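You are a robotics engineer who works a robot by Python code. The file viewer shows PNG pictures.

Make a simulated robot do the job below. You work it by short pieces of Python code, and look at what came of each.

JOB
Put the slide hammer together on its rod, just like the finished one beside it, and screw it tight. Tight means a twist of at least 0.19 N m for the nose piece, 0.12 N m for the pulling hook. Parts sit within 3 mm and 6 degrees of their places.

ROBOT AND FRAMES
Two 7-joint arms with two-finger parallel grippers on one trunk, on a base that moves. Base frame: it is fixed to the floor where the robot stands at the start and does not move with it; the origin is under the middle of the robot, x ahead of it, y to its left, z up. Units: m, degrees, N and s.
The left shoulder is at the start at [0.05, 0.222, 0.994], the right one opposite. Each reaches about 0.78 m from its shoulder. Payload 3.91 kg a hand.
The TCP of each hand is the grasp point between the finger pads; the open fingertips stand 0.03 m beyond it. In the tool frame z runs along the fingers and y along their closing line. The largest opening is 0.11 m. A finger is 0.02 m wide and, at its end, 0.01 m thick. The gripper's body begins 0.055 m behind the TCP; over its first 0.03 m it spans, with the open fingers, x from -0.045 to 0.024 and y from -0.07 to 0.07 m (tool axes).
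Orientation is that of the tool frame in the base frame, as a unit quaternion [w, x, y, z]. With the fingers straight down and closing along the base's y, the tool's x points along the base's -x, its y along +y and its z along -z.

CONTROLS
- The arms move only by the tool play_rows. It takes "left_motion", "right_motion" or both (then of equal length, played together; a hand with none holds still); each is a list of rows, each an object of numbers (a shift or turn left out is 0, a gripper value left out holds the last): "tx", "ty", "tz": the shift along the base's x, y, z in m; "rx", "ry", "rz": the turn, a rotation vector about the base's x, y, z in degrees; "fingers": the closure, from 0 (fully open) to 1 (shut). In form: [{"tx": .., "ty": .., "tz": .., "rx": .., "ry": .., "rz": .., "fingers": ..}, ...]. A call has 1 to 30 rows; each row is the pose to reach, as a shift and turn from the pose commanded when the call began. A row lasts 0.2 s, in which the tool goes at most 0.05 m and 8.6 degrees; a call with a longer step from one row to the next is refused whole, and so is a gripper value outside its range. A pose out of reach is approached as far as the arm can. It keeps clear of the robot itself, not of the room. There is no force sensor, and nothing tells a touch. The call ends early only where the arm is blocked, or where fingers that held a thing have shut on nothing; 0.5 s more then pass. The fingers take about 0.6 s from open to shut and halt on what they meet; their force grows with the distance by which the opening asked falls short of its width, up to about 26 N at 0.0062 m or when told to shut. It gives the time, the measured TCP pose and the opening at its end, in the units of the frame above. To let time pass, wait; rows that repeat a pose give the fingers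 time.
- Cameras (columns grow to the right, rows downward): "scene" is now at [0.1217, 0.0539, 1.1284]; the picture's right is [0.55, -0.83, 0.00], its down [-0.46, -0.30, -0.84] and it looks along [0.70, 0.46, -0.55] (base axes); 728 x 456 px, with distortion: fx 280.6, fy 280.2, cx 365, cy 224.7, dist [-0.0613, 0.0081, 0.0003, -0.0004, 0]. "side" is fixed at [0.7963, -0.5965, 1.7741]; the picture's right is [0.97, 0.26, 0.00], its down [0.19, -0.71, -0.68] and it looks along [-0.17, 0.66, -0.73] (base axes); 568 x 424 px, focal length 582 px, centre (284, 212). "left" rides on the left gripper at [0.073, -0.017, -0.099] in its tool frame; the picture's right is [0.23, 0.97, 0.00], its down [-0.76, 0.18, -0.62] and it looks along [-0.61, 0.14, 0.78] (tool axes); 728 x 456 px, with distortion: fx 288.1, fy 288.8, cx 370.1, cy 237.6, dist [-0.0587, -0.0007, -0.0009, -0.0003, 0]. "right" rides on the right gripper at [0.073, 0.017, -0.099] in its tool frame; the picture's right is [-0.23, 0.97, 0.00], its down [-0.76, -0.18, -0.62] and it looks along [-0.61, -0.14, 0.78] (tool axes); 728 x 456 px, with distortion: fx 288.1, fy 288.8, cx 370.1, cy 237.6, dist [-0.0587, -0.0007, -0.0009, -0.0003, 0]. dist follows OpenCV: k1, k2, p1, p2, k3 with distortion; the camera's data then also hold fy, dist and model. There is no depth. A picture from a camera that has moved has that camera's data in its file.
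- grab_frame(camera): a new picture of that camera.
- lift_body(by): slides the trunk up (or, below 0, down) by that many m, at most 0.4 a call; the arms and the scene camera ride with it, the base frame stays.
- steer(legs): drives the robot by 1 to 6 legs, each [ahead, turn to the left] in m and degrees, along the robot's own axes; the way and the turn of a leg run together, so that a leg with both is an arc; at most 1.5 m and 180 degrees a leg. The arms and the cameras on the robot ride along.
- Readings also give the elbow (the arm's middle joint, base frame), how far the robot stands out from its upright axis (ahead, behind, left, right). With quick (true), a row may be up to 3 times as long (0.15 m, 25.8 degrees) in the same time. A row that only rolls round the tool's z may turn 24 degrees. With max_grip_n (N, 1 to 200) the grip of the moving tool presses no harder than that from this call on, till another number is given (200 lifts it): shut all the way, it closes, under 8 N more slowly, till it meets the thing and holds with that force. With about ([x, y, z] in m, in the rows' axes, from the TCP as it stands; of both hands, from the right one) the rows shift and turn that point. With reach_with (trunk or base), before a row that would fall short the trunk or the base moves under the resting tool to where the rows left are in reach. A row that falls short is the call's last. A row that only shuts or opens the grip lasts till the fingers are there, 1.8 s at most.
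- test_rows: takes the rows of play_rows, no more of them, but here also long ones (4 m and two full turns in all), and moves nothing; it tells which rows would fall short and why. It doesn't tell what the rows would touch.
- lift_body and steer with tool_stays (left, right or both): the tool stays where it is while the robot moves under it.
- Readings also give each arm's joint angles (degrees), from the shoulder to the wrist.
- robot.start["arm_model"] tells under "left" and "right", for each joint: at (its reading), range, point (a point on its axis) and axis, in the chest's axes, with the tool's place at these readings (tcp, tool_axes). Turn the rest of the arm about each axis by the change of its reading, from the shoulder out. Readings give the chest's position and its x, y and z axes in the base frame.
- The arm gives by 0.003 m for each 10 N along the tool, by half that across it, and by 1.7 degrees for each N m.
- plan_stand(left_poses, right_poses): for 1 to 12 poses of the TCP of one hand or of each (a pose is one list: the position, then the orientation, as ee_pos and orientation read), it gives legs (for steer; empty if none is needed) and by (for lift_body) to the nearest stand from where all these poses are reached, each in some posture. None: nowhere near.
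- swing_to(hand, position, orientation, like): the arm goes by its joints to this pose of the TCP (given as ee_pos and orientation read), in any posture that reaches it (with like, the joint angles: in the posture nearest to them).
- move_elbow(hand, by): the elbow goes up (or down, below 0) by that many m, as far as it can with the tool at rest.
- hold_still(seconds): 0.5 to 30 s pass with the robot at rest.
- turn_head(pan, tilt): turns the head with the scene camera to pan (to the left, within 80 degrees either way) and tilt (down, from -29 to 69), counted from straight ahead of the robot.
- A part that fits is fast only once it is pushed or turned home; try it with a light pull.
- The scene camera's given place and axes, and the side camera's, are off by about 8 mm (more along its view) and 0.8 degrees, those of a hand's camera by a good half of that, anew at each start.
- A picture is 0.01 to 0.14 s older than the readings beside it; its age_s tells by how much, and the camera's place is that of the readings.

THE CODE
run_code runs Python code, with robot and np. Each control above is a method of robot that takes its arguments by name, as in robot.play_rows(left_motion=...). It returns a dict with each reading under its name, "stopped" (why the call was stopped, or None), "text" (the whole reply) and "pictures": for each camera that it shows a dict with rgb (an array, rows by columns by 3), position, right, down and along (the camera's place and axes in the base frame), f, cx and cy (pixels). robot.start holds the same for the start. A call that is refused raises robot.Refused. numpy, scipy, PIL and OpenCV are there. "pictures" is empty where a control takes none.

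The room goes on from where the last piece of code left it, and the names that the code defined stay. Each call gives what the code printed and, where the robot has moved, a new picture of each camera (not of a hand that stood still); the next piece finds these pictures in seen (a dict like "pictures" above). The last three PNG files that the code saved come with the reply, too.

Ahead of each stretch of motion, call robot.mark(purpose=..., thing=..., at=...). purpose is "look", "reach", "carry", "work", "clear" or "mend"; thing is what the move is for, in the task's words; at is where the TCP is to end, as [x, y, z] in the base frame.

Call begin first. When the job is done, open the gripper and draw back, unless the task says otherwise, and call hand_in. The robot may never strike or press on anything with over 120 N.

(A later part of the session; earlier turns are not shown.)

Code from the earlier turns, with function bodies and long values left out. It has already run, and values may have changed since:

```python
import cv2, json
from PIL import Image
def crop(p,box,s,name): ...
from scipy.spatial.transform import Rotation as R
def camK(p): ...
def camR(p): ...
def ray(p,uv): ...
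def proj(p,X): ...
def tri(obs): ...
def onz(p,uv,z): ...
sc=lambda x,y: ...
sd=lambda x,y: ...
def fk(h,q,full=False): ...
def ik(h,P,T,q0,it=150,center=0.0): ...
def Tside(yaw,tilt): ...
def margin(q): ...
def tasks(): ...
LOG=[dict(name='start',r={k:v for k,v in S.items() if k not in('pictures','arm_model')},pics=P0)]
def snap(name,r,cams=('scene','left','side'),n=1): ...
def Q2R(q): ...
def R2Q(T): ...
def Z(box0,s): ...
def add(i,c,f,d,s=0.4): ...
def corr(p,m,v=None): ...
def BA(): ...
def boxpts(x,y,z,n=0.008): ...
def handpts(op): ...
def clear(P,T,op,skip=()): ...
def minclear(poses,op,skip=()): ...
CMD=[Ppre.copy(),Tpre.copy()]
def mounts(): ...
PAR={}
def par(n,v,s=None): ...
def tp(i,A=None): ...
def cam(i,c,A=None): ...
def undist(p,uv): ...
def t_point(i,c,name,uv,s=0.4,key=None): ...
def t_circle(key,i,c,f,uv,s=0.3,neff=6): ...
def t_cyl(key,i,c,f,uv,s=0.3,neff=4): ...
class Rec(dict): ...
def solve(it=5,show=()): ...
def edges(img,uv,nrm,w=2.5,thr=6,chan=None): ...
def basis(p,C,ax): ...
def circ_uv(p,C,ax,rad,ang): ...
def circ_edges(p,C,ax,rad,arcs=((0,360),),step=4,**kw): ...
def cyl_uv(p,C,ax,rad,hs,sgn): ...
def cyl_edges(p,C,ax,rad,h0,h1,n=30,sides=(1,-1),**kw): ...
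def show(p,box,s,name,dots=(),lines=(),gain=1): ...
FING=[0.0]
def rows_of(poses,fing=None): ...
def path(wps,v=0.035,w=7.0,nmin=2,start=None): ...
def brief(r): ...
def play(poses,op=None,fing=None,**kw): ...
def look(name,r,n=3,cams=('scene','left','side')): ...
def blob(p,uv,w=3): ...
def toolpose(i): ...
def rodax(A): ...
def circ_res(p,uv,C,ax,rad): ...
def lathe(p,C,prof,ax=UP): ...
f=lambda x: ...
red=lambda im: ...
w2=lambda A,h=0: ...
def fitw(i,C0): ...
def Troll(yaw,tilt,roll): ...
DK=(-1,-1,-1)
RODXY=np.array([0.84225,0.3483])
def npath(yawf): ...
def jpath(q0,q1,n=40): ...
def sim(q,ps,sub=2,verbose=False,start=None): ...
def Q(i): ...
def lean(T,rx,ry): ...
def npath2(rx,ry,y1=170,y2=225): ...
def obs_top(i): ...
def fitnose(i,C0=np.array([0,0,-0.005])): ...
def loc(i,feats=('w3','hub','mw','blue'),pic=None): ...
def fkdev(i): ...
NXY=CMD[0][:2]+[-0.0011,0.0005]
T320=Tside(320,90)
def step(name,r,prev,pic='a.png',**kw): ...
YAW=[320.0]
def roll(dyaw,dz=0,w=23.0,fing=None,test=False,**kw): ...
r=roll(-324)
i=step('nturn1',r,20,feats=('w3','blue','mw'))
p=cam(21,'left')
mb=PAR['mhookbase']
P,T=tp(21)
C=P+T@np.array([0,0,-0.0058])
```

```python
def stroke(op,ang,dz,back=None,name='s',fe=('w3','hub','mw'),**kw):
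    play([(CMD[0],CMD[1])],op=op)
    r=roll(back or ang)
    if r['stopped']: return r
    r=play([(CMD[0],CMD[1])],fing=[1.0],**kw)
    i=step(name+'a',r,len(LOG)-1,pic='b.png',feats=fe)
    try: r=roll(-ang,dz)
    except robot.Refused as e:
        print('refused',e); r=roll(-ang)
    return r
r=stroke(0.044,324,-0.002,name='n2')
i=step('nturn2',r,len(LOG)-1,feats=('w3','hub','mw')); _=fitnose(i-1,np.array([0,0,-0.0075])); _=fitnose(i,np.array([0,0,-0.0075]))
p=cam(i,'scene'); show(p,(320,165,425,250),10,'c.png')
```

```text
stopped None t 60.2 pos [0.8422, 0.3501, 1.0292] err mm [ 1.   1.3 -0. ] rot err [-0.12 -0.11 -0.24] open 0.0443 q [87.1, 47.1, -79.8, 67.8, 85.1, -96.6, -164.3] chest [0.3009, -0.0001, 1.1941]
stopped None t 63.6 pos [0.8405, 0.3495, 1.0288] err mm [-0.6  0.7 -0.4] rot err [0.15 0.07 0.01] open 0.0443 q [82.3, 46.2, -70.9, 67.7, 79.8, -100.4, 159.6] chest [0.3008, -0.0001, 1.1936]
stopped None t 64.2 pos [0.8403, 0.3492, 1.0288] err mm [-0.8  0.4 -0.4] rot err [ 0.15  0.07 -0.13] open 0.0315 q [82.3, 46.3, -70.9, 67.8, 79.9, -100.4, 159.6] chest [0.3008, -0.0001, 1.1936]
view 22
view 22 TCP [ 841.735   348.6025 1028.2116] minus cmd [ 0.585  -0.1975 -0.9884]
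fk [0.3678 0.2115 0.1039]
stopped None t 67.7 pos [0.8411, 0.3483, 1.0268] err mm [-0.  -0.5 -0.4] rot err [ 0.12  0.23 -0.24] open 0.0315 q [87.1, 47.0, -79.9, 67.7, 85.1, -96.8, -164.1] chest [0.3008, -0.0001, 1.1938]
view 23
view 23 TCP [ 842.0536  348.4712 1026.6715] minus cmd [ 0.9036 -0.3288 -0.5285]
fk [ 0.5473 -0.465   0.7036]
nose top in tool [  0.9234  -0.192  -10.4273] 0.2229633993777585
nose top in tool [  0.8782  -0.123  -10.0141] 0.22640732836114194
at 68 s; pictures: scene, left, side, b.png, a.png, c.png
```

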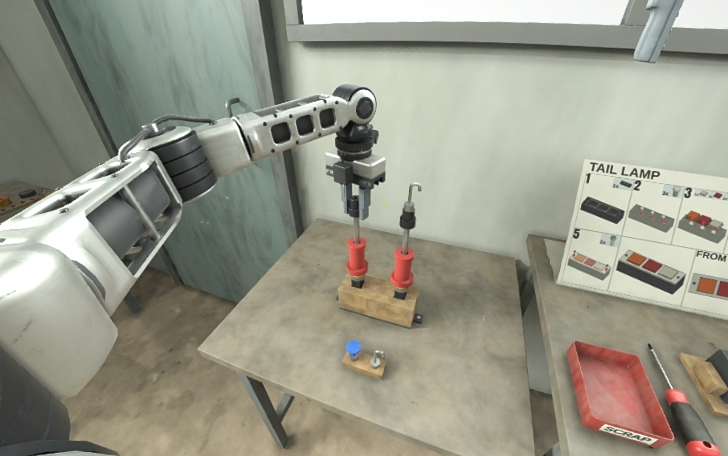

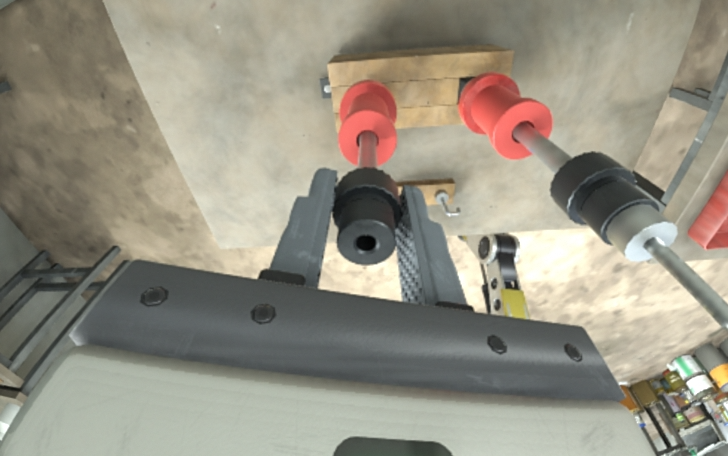

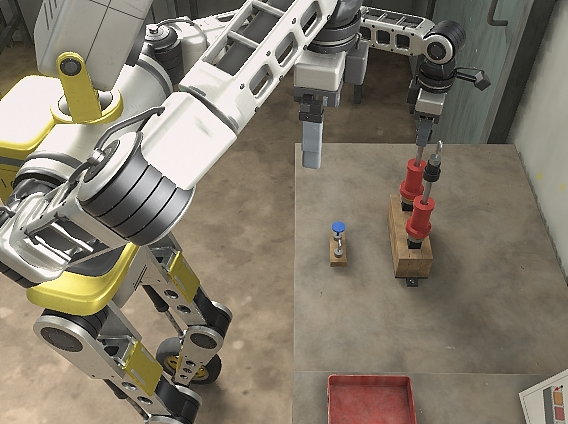

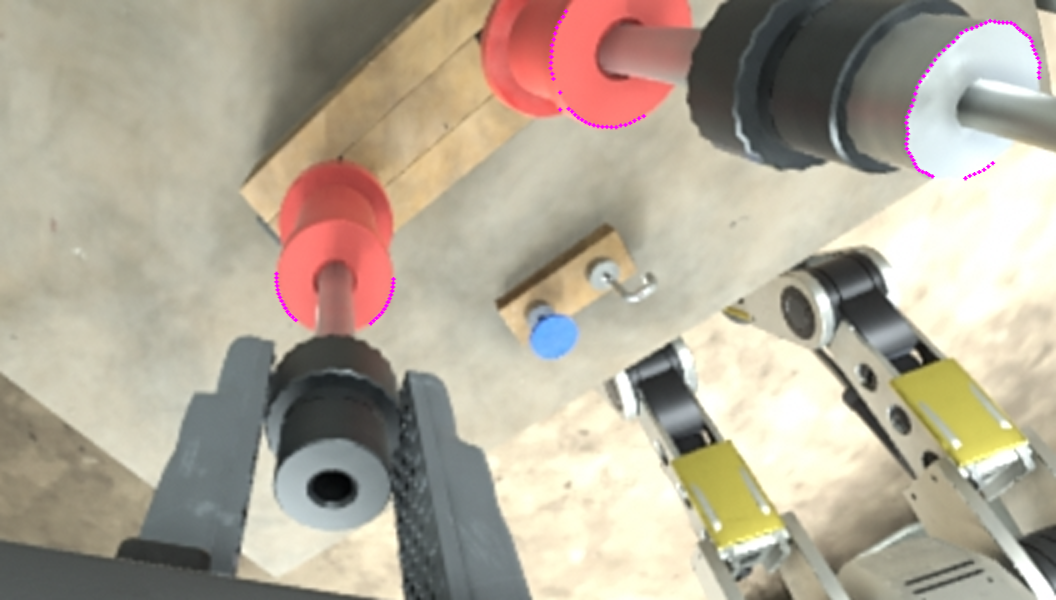

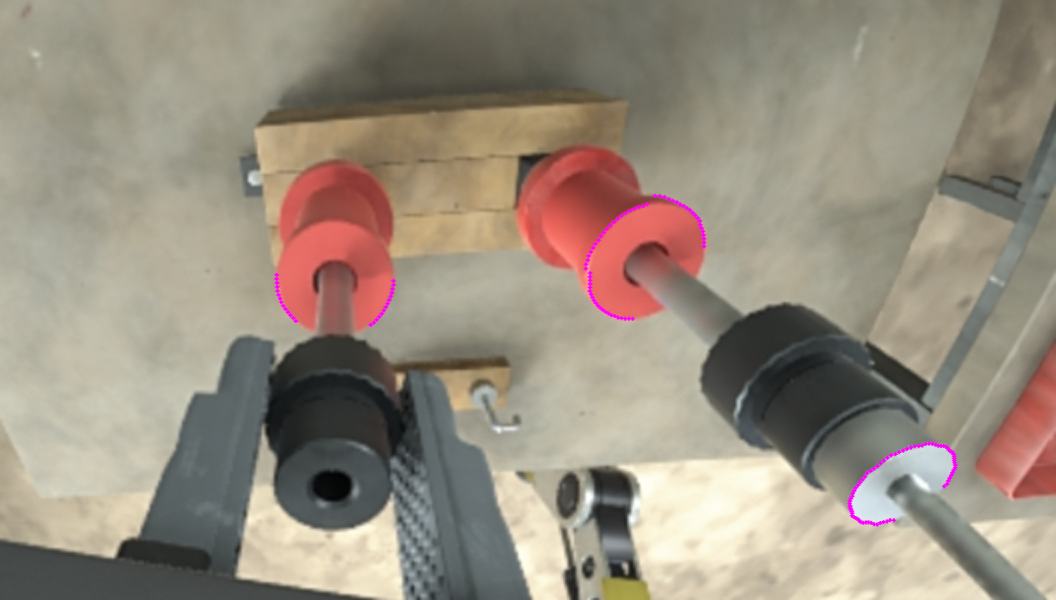

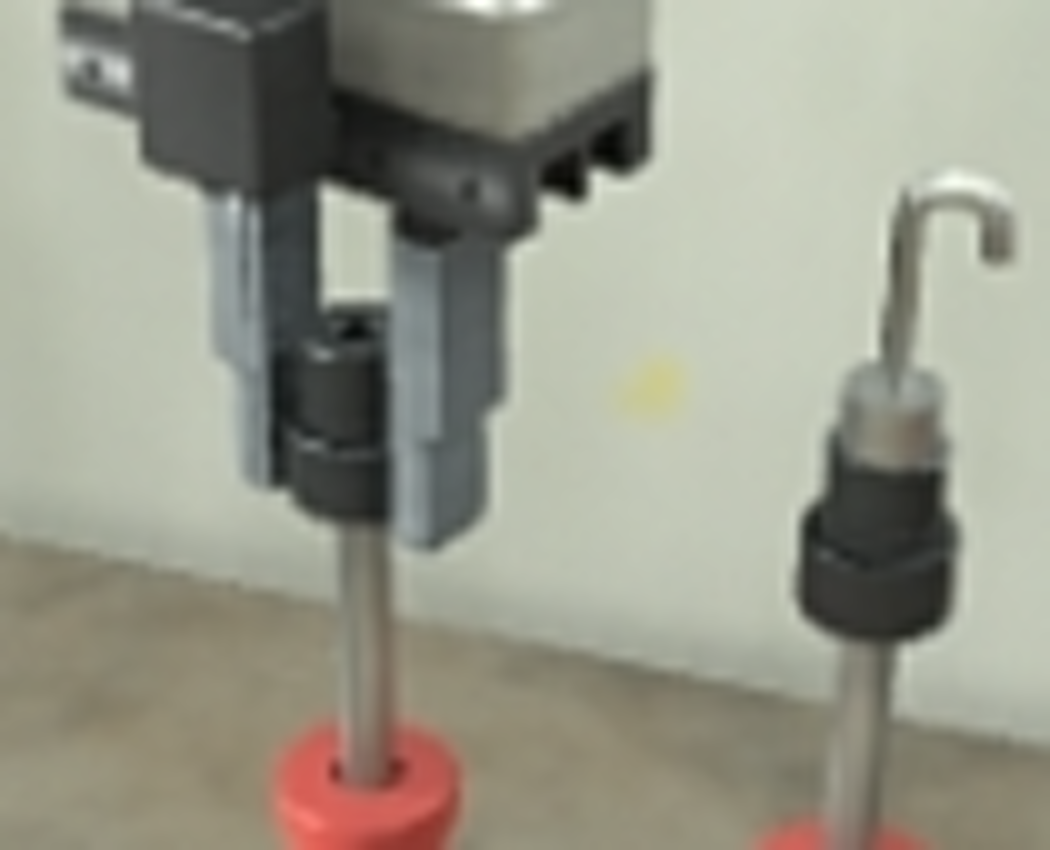

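```python
r=stroke(0.044,324,-0.0016,name='n3')
i=step('nturn3',r,len(LOG)-1,feats=('w3','hub','mw')); _=fitnose(i-1,np.array([0,0,-0.0085])); _=fitnose(i,np.array([0,0,-0.0085]))
p=cam(i,'scene'); show(p,(320,165,425,250),10,'c.png')
```

```text
stopped None t 68.2 pos [0.8411, 0.3483, 1.0268] err mm [-0.  -0.5 -0.4] rot err [ 0.12  0.23 -0.24] open 0.0445 q [87.1, 47.0, -79.9, 67.7, 85.1, -96.8, -164.2] chest [0.3009, -0.0001, 1.1938]
stopped None t 71.6 pos [0.841, 0.3482, 1.0266] err mm [-0.1 -0.6 -0.6] rot err [-0.11  0.04  0.23] open 0.0445 q [82.3, 46.2, -71.3, 67.7, 80.1, -100.1, 159.7] chest [0.3008, -0.0001, 1.1939]
stopped None t 72.1 pos [0.8411, 0.3482, 1.0265] err mm [-0.  -0.6 -0.7] rot err [-0.11  0.04  0.27] open 0.0315 q [82.3, 46.2, -71.3, 67.7, 80.0, -100.2, 159.8] chest [0.3009, -0.0001, 1.1939]
view 24
view 24 TCP [ 842.0035  348.1561 1026.6238] minus cmd [ 0.8535 -0.6439 -0.5762]
fk [ 0.5216 -0.2996  0.396 ]
stopped None t 75.6 pos [0.8399, 0.3489, 1.0256] err mm [-1.2  0.1  0. ] rot err [-0.11  0.12 -0.13] open 0.0315 q [87.1, 47.1, -80.5, 67.7, 85.5, -96.2, -164.3] chest [0.3009, -0.0001, 1.1946]
view 25
view 25 TCP [ 841.9808  348.4129 1024.7973] minus cmd [ 0.8308 -0.3871 -0.8027]
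fk [ 0.6047 -0.5015  0.2227]
nose top in tool [  0.2358  -0.2439 -10.6563] 0.22165407386296626
nose top in tool [  0.1981  -0.166  -10.2884] 0.21517940378675038
at 76 s; pictures: scene, side, b.png, a.png, c.png
```

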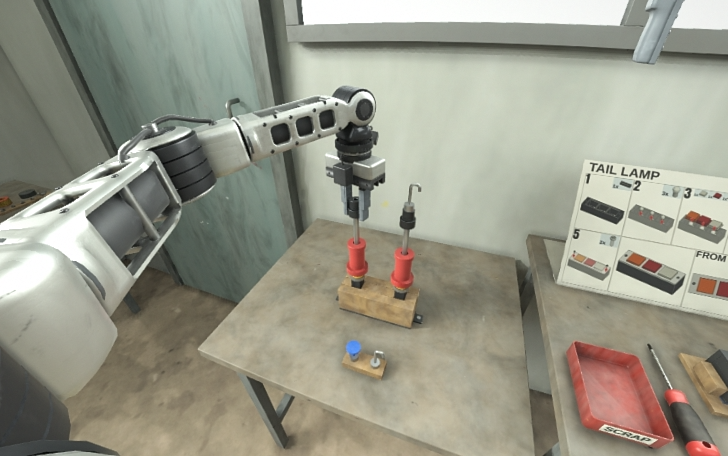

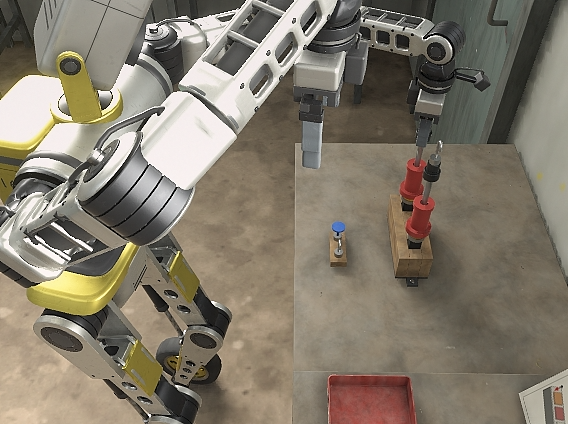

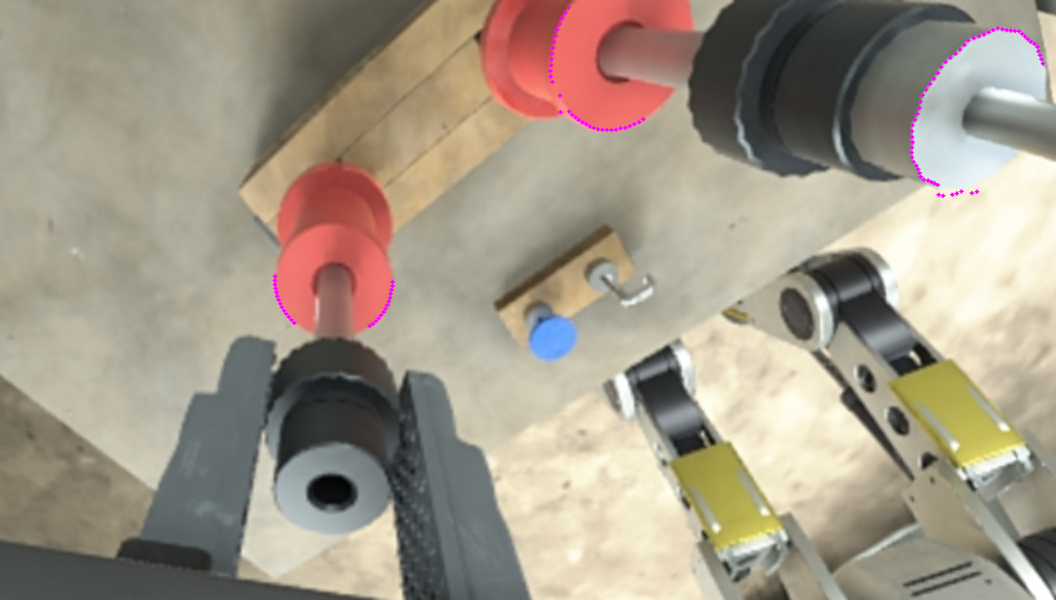

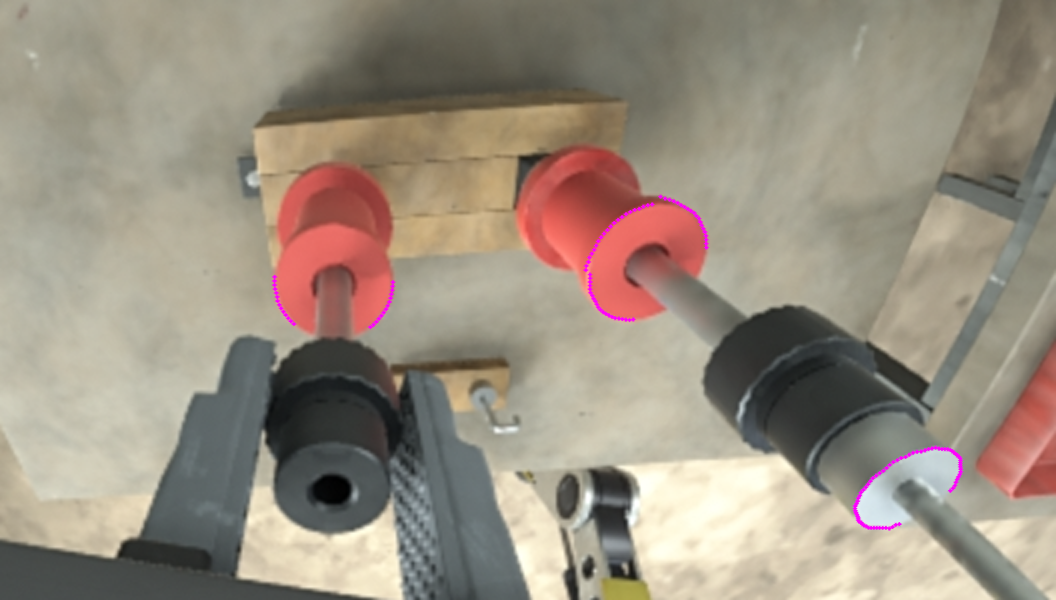

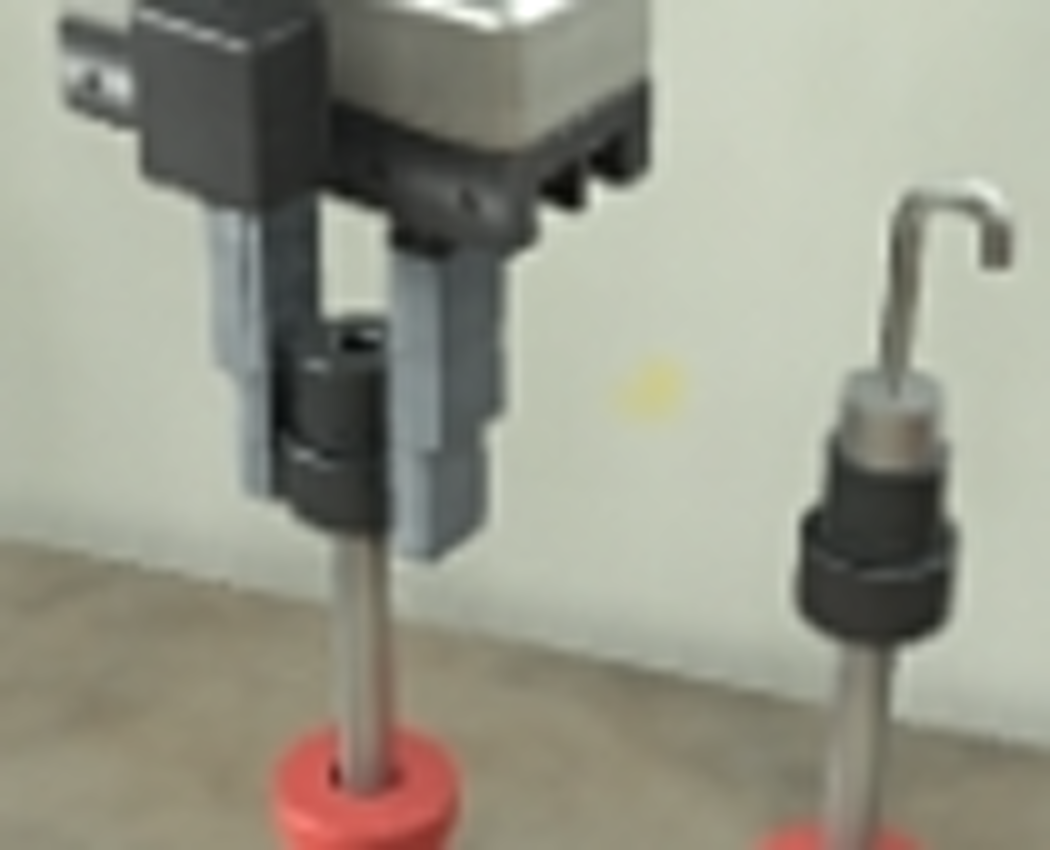

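```python
def yawerr(r): return np.degrees(R.from_matrix(Q2R(r['left_orientation'])@CMD[1].T).as_rotvec())[2]
play([(CMD[0],CMD[1])],op=0.044)
r=roll(324,0.001)
r=play([(CMD[0],CMD[1])],fing=[1.0],max_grip_n=16)
i=step('n4a',r,len(LOG)-1,pic='b.png',feats=('w3','hub','mw')); _=fitnose(i,np.array([0,0,-0.008]))
tot=0
for a in (160,55,55,54):
    r=roll(-a,-0.0016*a/324); tot+=a
    if yawerr(r)>0.3 or r['stopped']: break
print('turned',tot)
i=step('nturn4',r,len(LOG)-1,feats=('w3','mw')); _=fitnose(i,np.array([0,0,-0.008]))
p=cam(i,'scene'); show(p,(320,165,425,250),10,'c.png')
```

```text
stopped None t 76.1 pos [0.8399, 0.3489, 1.0256] err mm [-1.2  0.1  0. ] rot err [-0.11  0.12  0.22] open 0.0444 q [87.1, 47.1, -80.5, 67.7, 85.5, -96.2, -163.8] chest [0.3009, -0.0001, 1.1946]
stopped None t 79.5 pos [0.8401, 0.3488, 1.0259] err mm [-1.   0.  -0.7] rot err [-0.07  0.15  0.23] open 0.0444 q [82.1, 46.1, -71.3, 67.5, 80.0, -100.0, 159.7] chest [0.2994, 0.0005, 1.1933]
stopped None t 80.6 pos [0.8397, 0.349, 1.0261] err mm [-1.4  0.2 -0.5] rot err [ 0.18 -0.19  0.12] open 0.0311 q [82.0, 46.4, -71.2, 68.1, 79.8, -99.8, 159.8] chest [0.2994, 0.0005, 1.1933]
view 26
view 26 TCP [ 841.7762  348.2139 1025.4443] minus cmd [ 0.6262 -0.5861 -1.1557]
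fk [-0.9277  0.3743 -1.2801]
nose top in tool [ 0.3609 -0.2561 -9.8825] 0.22691044628331988
stopped None t 82.7 pos [0.8399, 0.349, 1.0254] err mm [-1.2  0.2 -0.4] rot err [-0.11  0.02 -0.15] open 0.0309 q [85.9, 46.9, -77.9, 67.7, 84.1, -97.3, -0.4] chest [0.2997, 0.0006, 1.1911]
stopped None t 83.8 pos [0.8397, 0.3488, 1.0251] err mm [-1.4  0.  -0.4] rot err [-0.02  0.16 -0.05] open 0.0309 q [86.2, 47.0, -78.7, 67.8, 84.4, -97.0, -55.1] chest [0.3005, 0.0001, 1.1938]
stopped None t 84.9 pos [0.8403, 0.3488, 1.0247] err mm [-0.8  0.  -0.6] rot err [0.26 0.25 0.05] open 0.0309 q [87.1, 47.1, -80.6, 67.9, 85.4, -96.2, -109.9] chest [0.3004, 0.0003, 1.1942]
stopped None t 86.1 pos [0.8402, 0.3488, 1.0245] err mm [-1.   0.  -0.5] rot err [ 0.11 -0.   -0.01] open 0.0309 q [86.3, 47.1, -79.2, 68.1, 84.5, -96.6, -163.7] chest [0.3003, 0.0003, 1.1942]
turned 324
view 27
view 27 TCP [ 841.7452  348.2739 1023.6697] minus cmd [ 0.5952 -0.5261 -1.3303]
fk [-0.1778 -0.5422  0.0102]
nose top in tool [ 0.348  -0.136  -9.5452] 0.26519379583814723
at 86 s; pictures: scene, side, b.png, a.png, c.png
```

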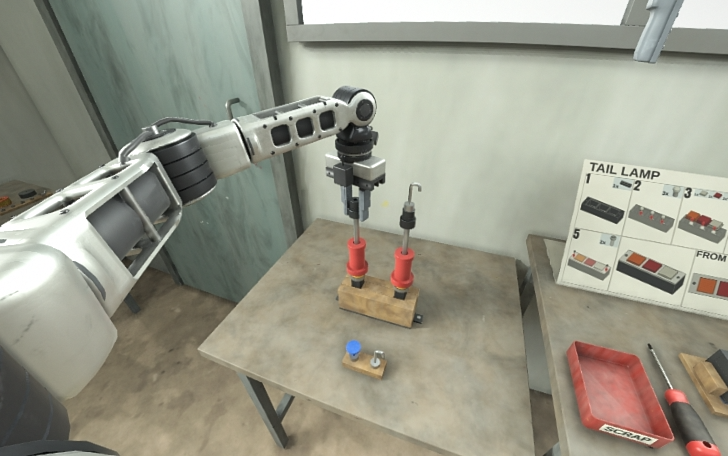

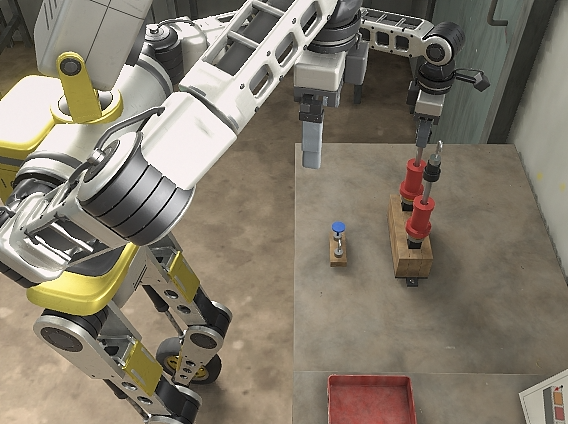

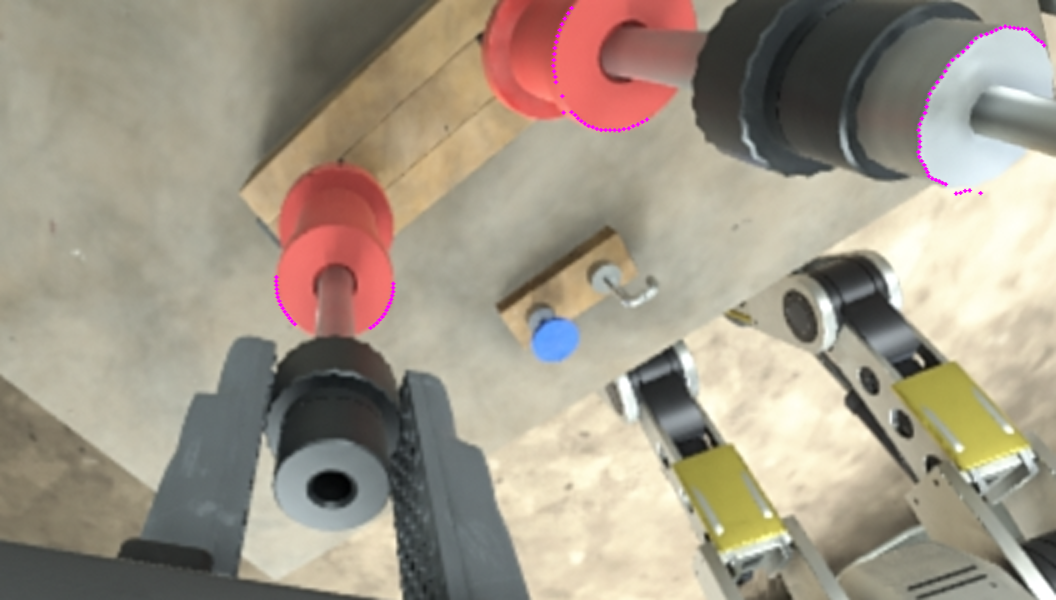

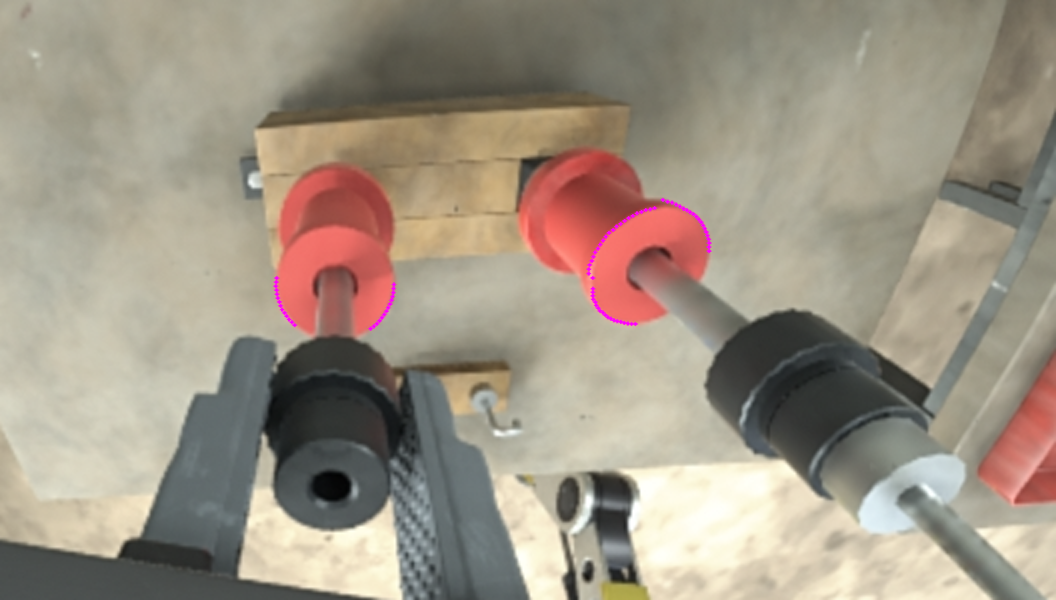

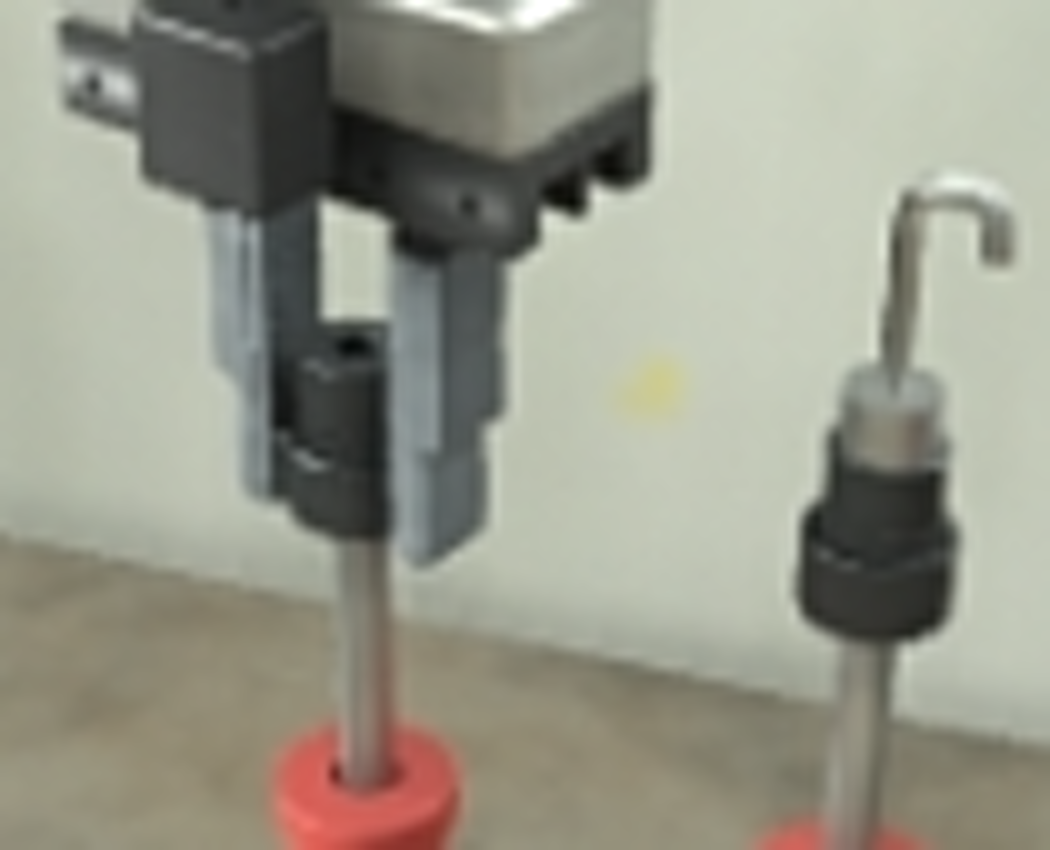

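```python
loc(27,feats=('w3','hub','mw'),pic='a.png')
def knurl(i,zb):
    pt=cam(0,'tool'); pt['rgb']=LOG[i]['pics']['left']['rgb']; ax=np.array([0,0,-1.]); C=np.array([0,-0.0002,zb])
    e=circ_edges(pt,C,ax,0.0154,arcs=((-70,70),),step=1,chan=DK,w=3)
    v=undist(pt,e)@camR(pt); o=pt['position']; t=((C-o)@ax)/(v@ax); Qp=o+v*t[:,None]-C; a=np.arctan2(Qp[:,1],Qp[:,0]); rr=np.linalg.norm(Qp,axis=1)*1e3
    rr=rr-np.polyval(np.polyfit(a,rr,4),a); return a,rr
for j,zb in((18,.032),(20,.032),(21,.032),(22,.029),(23,.029),(24,.028),(25,.028),(26,.029),(27,.029)):
    a,rr=knurl(j,zb); am={n:(rr*np.exp(-1j*n*a)).mean()*2 for n in range(10,40)}; nb=max(am,key=lambda n:abs(am[n]))
    print(j,nb,[(n,round(abs(am[n]),3),round(np.degrees(np.angle(am[n]))/n,1)) for n in (20,24)])
ims=[cv2.resize((255*(LOG[j]['pics']['left']['rgb'][155:275,325:410]/255.)**0.6).astype(np.uint8),None,fx=7,fy=7,interpolation=cv2.INTER_CUBIC) for j in(26,27)]
Image.fromarray(np.hstack(ims)).save('b.png')
def nosez(i):
    p=cam(i,'left'); P,T=tp(i); x,e=fitnose(i,np.array([0,0,-0.008])); C=P+T@x; o=p['position']; v=C-o
    R0=np.array([0.84185,0.34845]); t=((R0-o[:2])@v[:2])/(v[:2]@v[:2]); return (o+v*t)*1e3
for j in range(20,28): print(j,nosez(j))
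```

```text
view 27 TCP [ 841.8701  348.3179 1023.7714] minus cmd [ 0.7201 -0.4821 -1.2286]
18 23 [(20, np.float64(0.03), np.float64(-3.8)), (24, np.float64(0.185), np.float64(-5.8))]
20 23 [(20, np.float64(0.038), np.float64(-5.2)), (24, np.float64(0.175), np.float64(-5.6))]
21 24 [(20, np.float64(0.024), np.float64(4.8)), (24, np.float64(0.223), np.float64(-5.7))]
22 23 [(20, np.float64(0.02), np.float64(5.3)), (24, np.float64(0.153), np.float64(-0.4))]
23 23 [(20, np.float64(0.088), np.float64(4.4)), (24, np.float64(0.134), np.float64(-1.3))]
24 23 [(20, np.float64(0.044), np.float64(-5.5)), (24, np.float64(0.137), np.float64(6.0))]
25 23 [(20, np.float64(0.056), np.float64(-8.2)), (24, np.float64(0.11), np.float64(6.3))]
26 23 [(20, np.float64(0.022), np.float64(-1.9)), (24, np.float64(0.127), np.float64(-3.8))]
27 23 [(20, np.float64(0.037), np.float64(-1.3)), (24, np.float64(0.107), np.float64(-3.9))]
nose top in tool [ 0.8497 -0.1243 -7.4991] 0.2719787670641895
20 [ 841.7706  348.2992 1039.4597]
nose top in tool [ 0.7188 -0.0675 -7.142 ] 0.3325085741170794
21 [ 841.8565  348.4038 1037.5112]
nose top in tool [  0.9414  -0.1948 -10.4496] 0.22501819545655263
22 [ 841.8853  348.5165 1037.6891]
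nose top in tool [  0.8607  -0.1304 -10.0024] 0.22986017944695364
23 [ 841.8599  348.377  1035.3404]
nose top in tool [  0.1622  -0.1783 -10.3924] 0.21358893820096453
24 [ 841.8382  348.4275 1036.4304]
nose top in tool [  0.1641  -0.1565 -10.1878] 0.19438172113897684
25 [ 841.8388  348.5316 1034.5625]
nose top in tool [ 0.3609 -0.2561 -9.8825] 0.22691044628331988
26 [ 841.8072  348.37   1034.783 ]
nose top in tool [ 0.348  -0.136  -9.5452] 0.26519379583814723
27 [ 841.863   348.3552 1032.8679]
at 86 s; pictures: a.png, b.png
```

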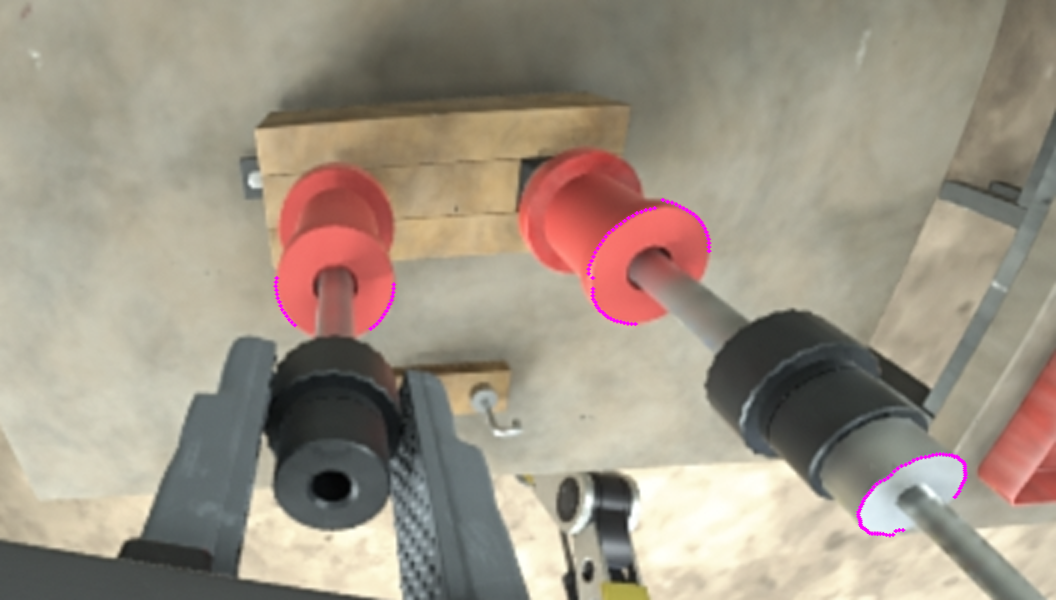

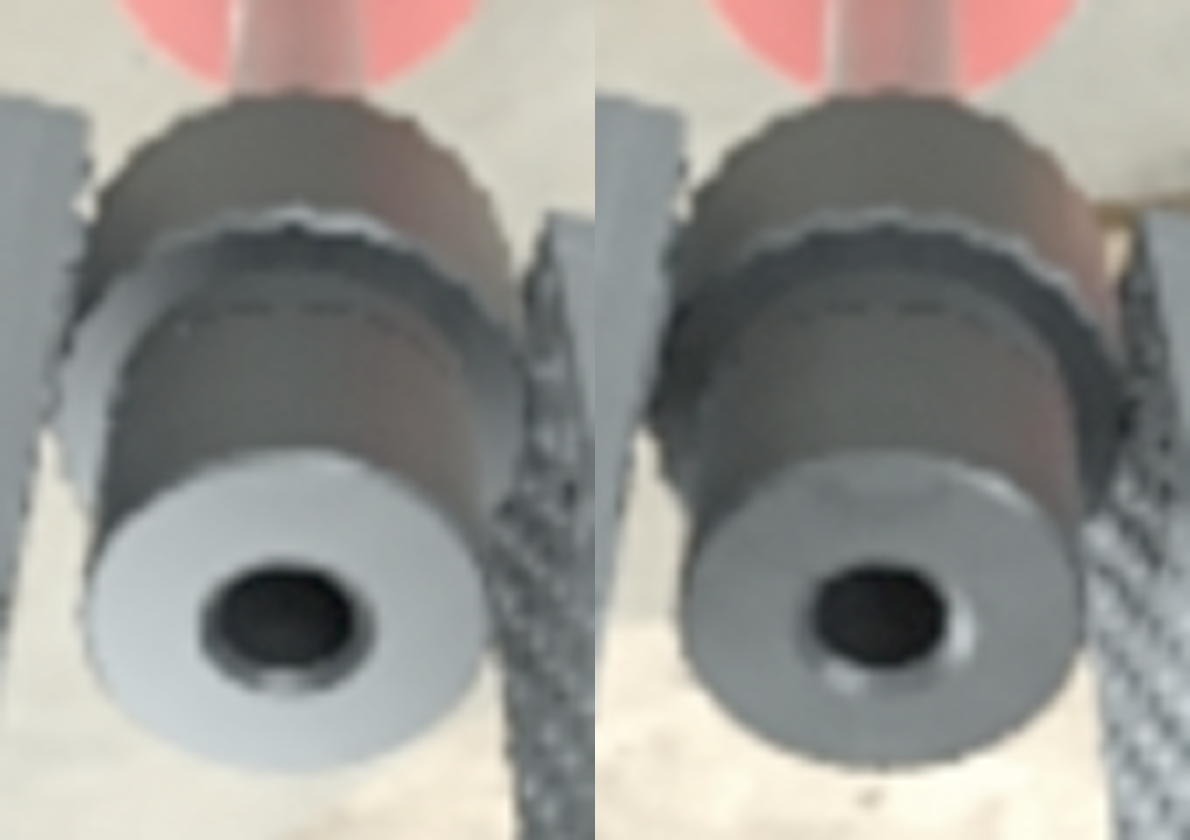

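```python
def phase(j,zb=0.029):
    a,rr=knurl(j,zb); c=(rr*np.exp(-24j*a)).mean()*2; return np.degrees(np.angle(c))/24,abs(c)
def yawcam(j): return np.degrees(R.from_matrix(toolpose(j)[1]@LOG[j]['cmd'][1].T).as_rotvec())[2]
play([(CMD[0],CMD[1])],op=0.044)
r=roll(324,0.0)
r=play([(CMD[0],CMD[1])],fing=[1.0],max_grip_n=16)
i=look('n5a',r,n=2,cams=('left',)); ph0=phase(i,0.030); print(ph0,yawcam(i))
tot=0
for a in (82.5,52.5,52.5,52.5,52.5):
    r=roll(-a,-0.0012*a/324); tot+=a
    i=look('n5',r,n=2,cams=('left',)); ph=phase(i,0.030); d=(ph[0]-ph0[0]+7.5)%15-7.5; print(tot,ph,d,yawcam(i))
    if yawerr(r)>0.4 or abs(d)>1.6 or r['stopped']: break
```

```text
stopped None t 86.8 pos [0.8402, 0.3488, 1.0245] err mm [-1.   0.  -0.5] rot err [ 0.11 -0.   -0.01] open 0.0441 q [86.3, 47.1, -79.2, 68.1, 84.5, -96.6, -163.8] chest [0.3004, 0.0003, 1.1942]
stopped None t 90.2 pos [0.8408, 0.3493, 1.0257] err mm [-0.3  0.5  0.7] rot err [ 0.32 -0.12  0.23] open 0.0441 q [83.4, 46.5, -73.5, 68.0, 81.1, -99.0, 160.0] chest [0.3002, 0.0003, 1.1933]
stopped None t 91.4 pos [0.8403, 0.3489, 1.0234] err mm [-0.8  0.1 -1.6] rot err [ 0.18 -0.19  0.12] open 0.0313 q [83.3, 46.5, -73.5, 68.0, 81.0, -98.9, 160.0] chest [0.3003, 0.0003, 1.1934]
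view 28
(np.float64(6.310491589472221), np.float64(0.015685319448317737)) 0.15028183108920126
stopped None t 92.9 pos [0.8401, 0.3488, 1.023] err mm [-1.   0.  -1.7] rot err [-0.2  -0.11 -0.27] open 0.0313 q [83.6, 46.8, -74.5, 68.1, 81.9, -98.2, 77.2] chest [0.2992, 0.0012, 1.1933]
view 29
82.5 (np.float64(6.522266120752146), np.float64(0.01653806571414707)) 0.21177453127992507 -0.22553042338051643
stopped None t 94.4 pos [0.8409, 0.3487, 1.0231] err mm [-0.2 -0.1 -1.4] rot err [-0.23  0.1   0.16] open 0.0313 q [84.9, 46.9, -76.6, 67.8, 83.3, -97.6, 25.0] chest [0.3008, 0.0, 1.1922]
view 30
135.0 (np.float64(4.376560387466161), np.float64(0.009489291765854533)) -1.9339312020060602 0.14969787549634522
at 94 s; pictures: scene, left, side
```

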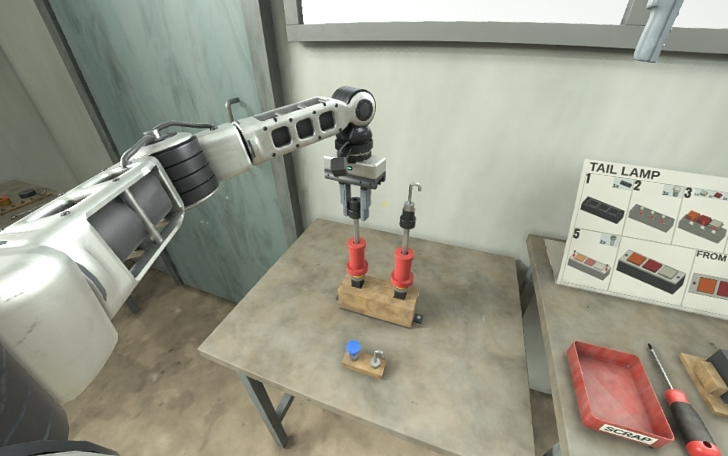

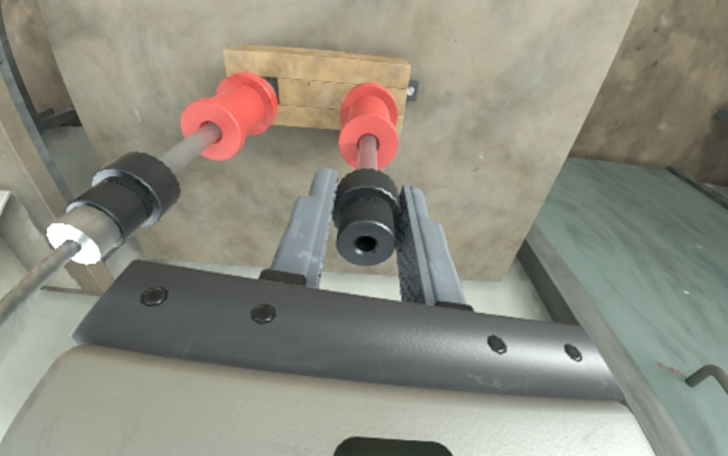

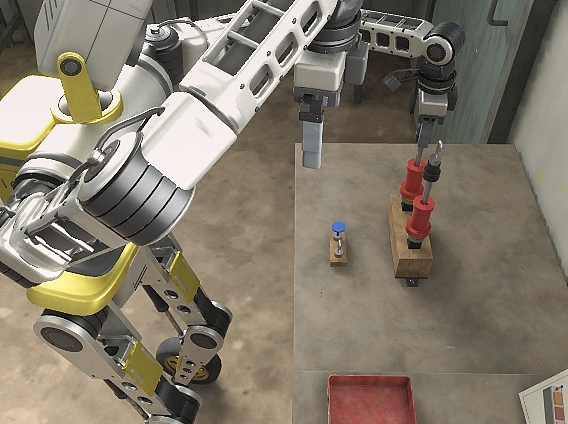

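```python
def strip(js,name,box=(325,160,410,230),s=6,g=0.6):
    x0,y0,x1,y1=box
    ims=[cv2.resize((255*(LOG[j]['pics']['left']['rgb'][y0:y1,x0:x1]/255.)**g).astype(np.uint8),None,fx=s,fy=s,interpolation=cv2.INTER_CUBIC) for j in js]
    if len(ims)%2: ims.append(np.zeros_like(ims[0]))
    Image.fromarray(np.vstack([np.hstack(ims[k:k+2]) for k in range(0,len(ims),2)])).save(name)
strip([27,28,29,30],'a.png',s=8)
def kplot(js,name):
    im=np.full((110*len(js),1100,3),255,np.uint8)
    for k,(j,zb) in enumerate(js):
        a,rr=knurl(j,zb); cv2.polylines(im,[np.c_[550+np.degrees(a)*6+80,55+110*k-rr*100].astype(np.int32)],False,(0,0,0),1,cv2.LINE_AA); cv2.putText(im,str(j),(5,55+110*k),0,0.7,(255,0,0))
    for d in range(-90,75,15): cv2.line(im,(630+d*6,0),(630+d*6,2000),(200,200,255))
    Image.fromarray(im).save(name)
kplot([(21,.032),(23,.029),(25,.028),(26,.029),(27,.029),(28,.03),(29,.03),(30,.03)],'b.png')
```

```text
at 94 s; pictures: a.png, b.png
```

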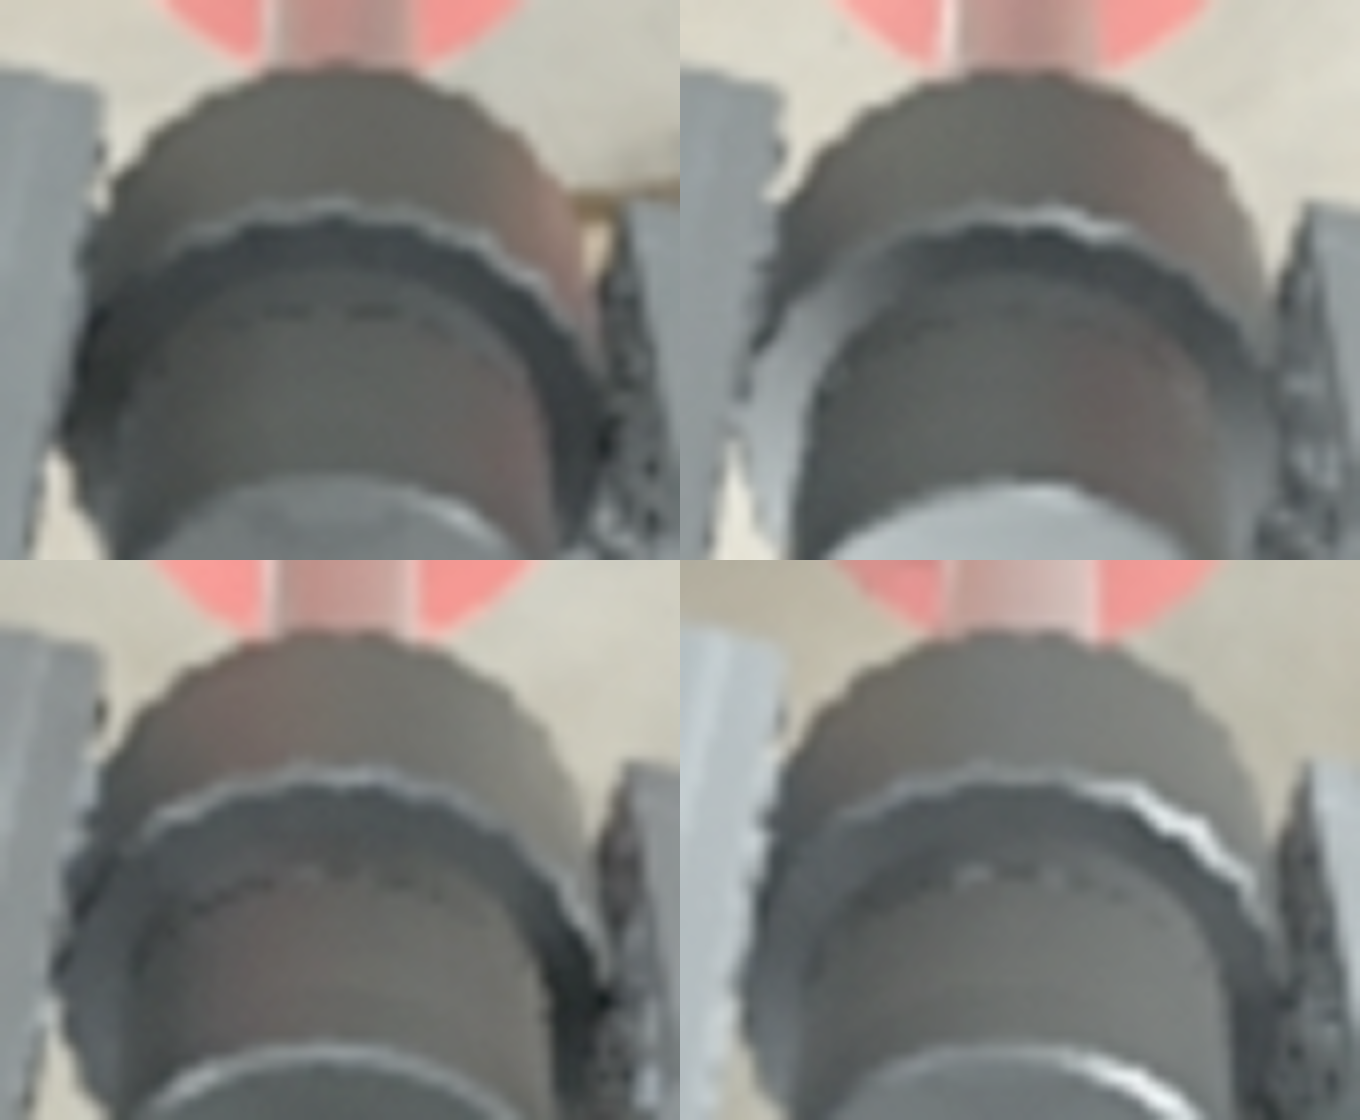

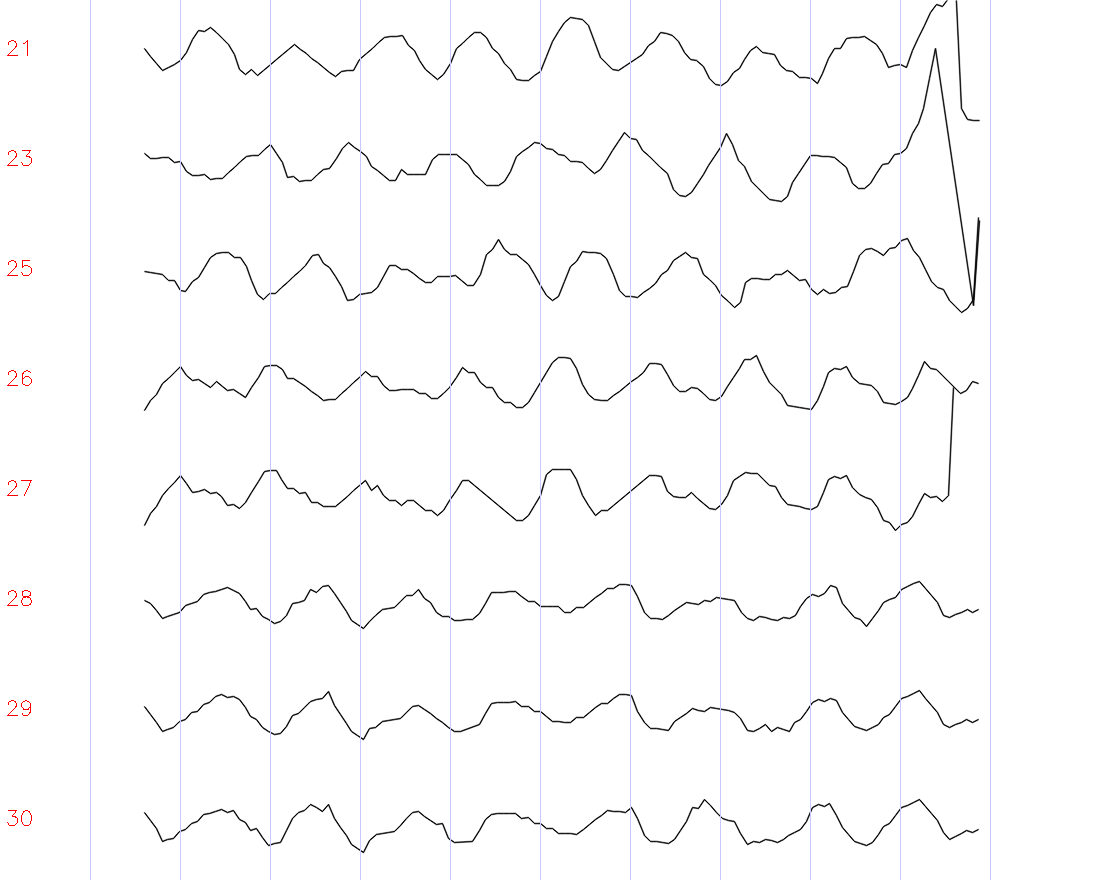

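```python
def slip(j0,j1,zb=0.03):
    g=np.arange(-75,48,0.25); c=[]
    for j in(j0,j1):
        a,rr=knurl(j,zb); o=np.argsort(a); c.append((np.degrees(a[o]),rr[o]))
    ds=np.arange(-7.5,7.6,0.25); cc=[np.corrcoef(np.interp(g,*c[0]),np.interp(g+d,*c[1]))[0,1] for d in ds]
    return ds[np.argmax(cc)],round(max(cc),2)
print(slip(28,29),slip(28,30))
for a in (40,40,40,40):
    r=roll(-a,-0.0012*a/324); tot+=a
    i=look('n5',r,n=2,cams=('left',)); d,c=slip(28,i); print(tot,d,c,yawcam(i))
    if yawerr(r)>0.45 or abs(d)>1.6 or c<0.75 or r['stopped']: break
kplot([(j,.03) for j in range(28,i+1)],'b.png'); strip([28,i],'a.png',s=8)
```

```text
(np.float64(0.0), np.float64(0.98)) (np.float64(-0.25), np.float64(0.93))
stopped None t 95.4 pos [0.8412, 0.3492, 1.0251] err mm [0.  0.4 0.7] rot err [-0.11  0.03  0.2 ] open 0.0314 q [84.7, 46.7, -75.9, 67.7, 82.8, -98.0, -14.9] chest [0.3006, -0.0003, 1.1923]
view 31
175.0 -1.0 -0.02 0.25740667108773246
at 95 s; pictures: scene, left, side, b.png, a.png
```

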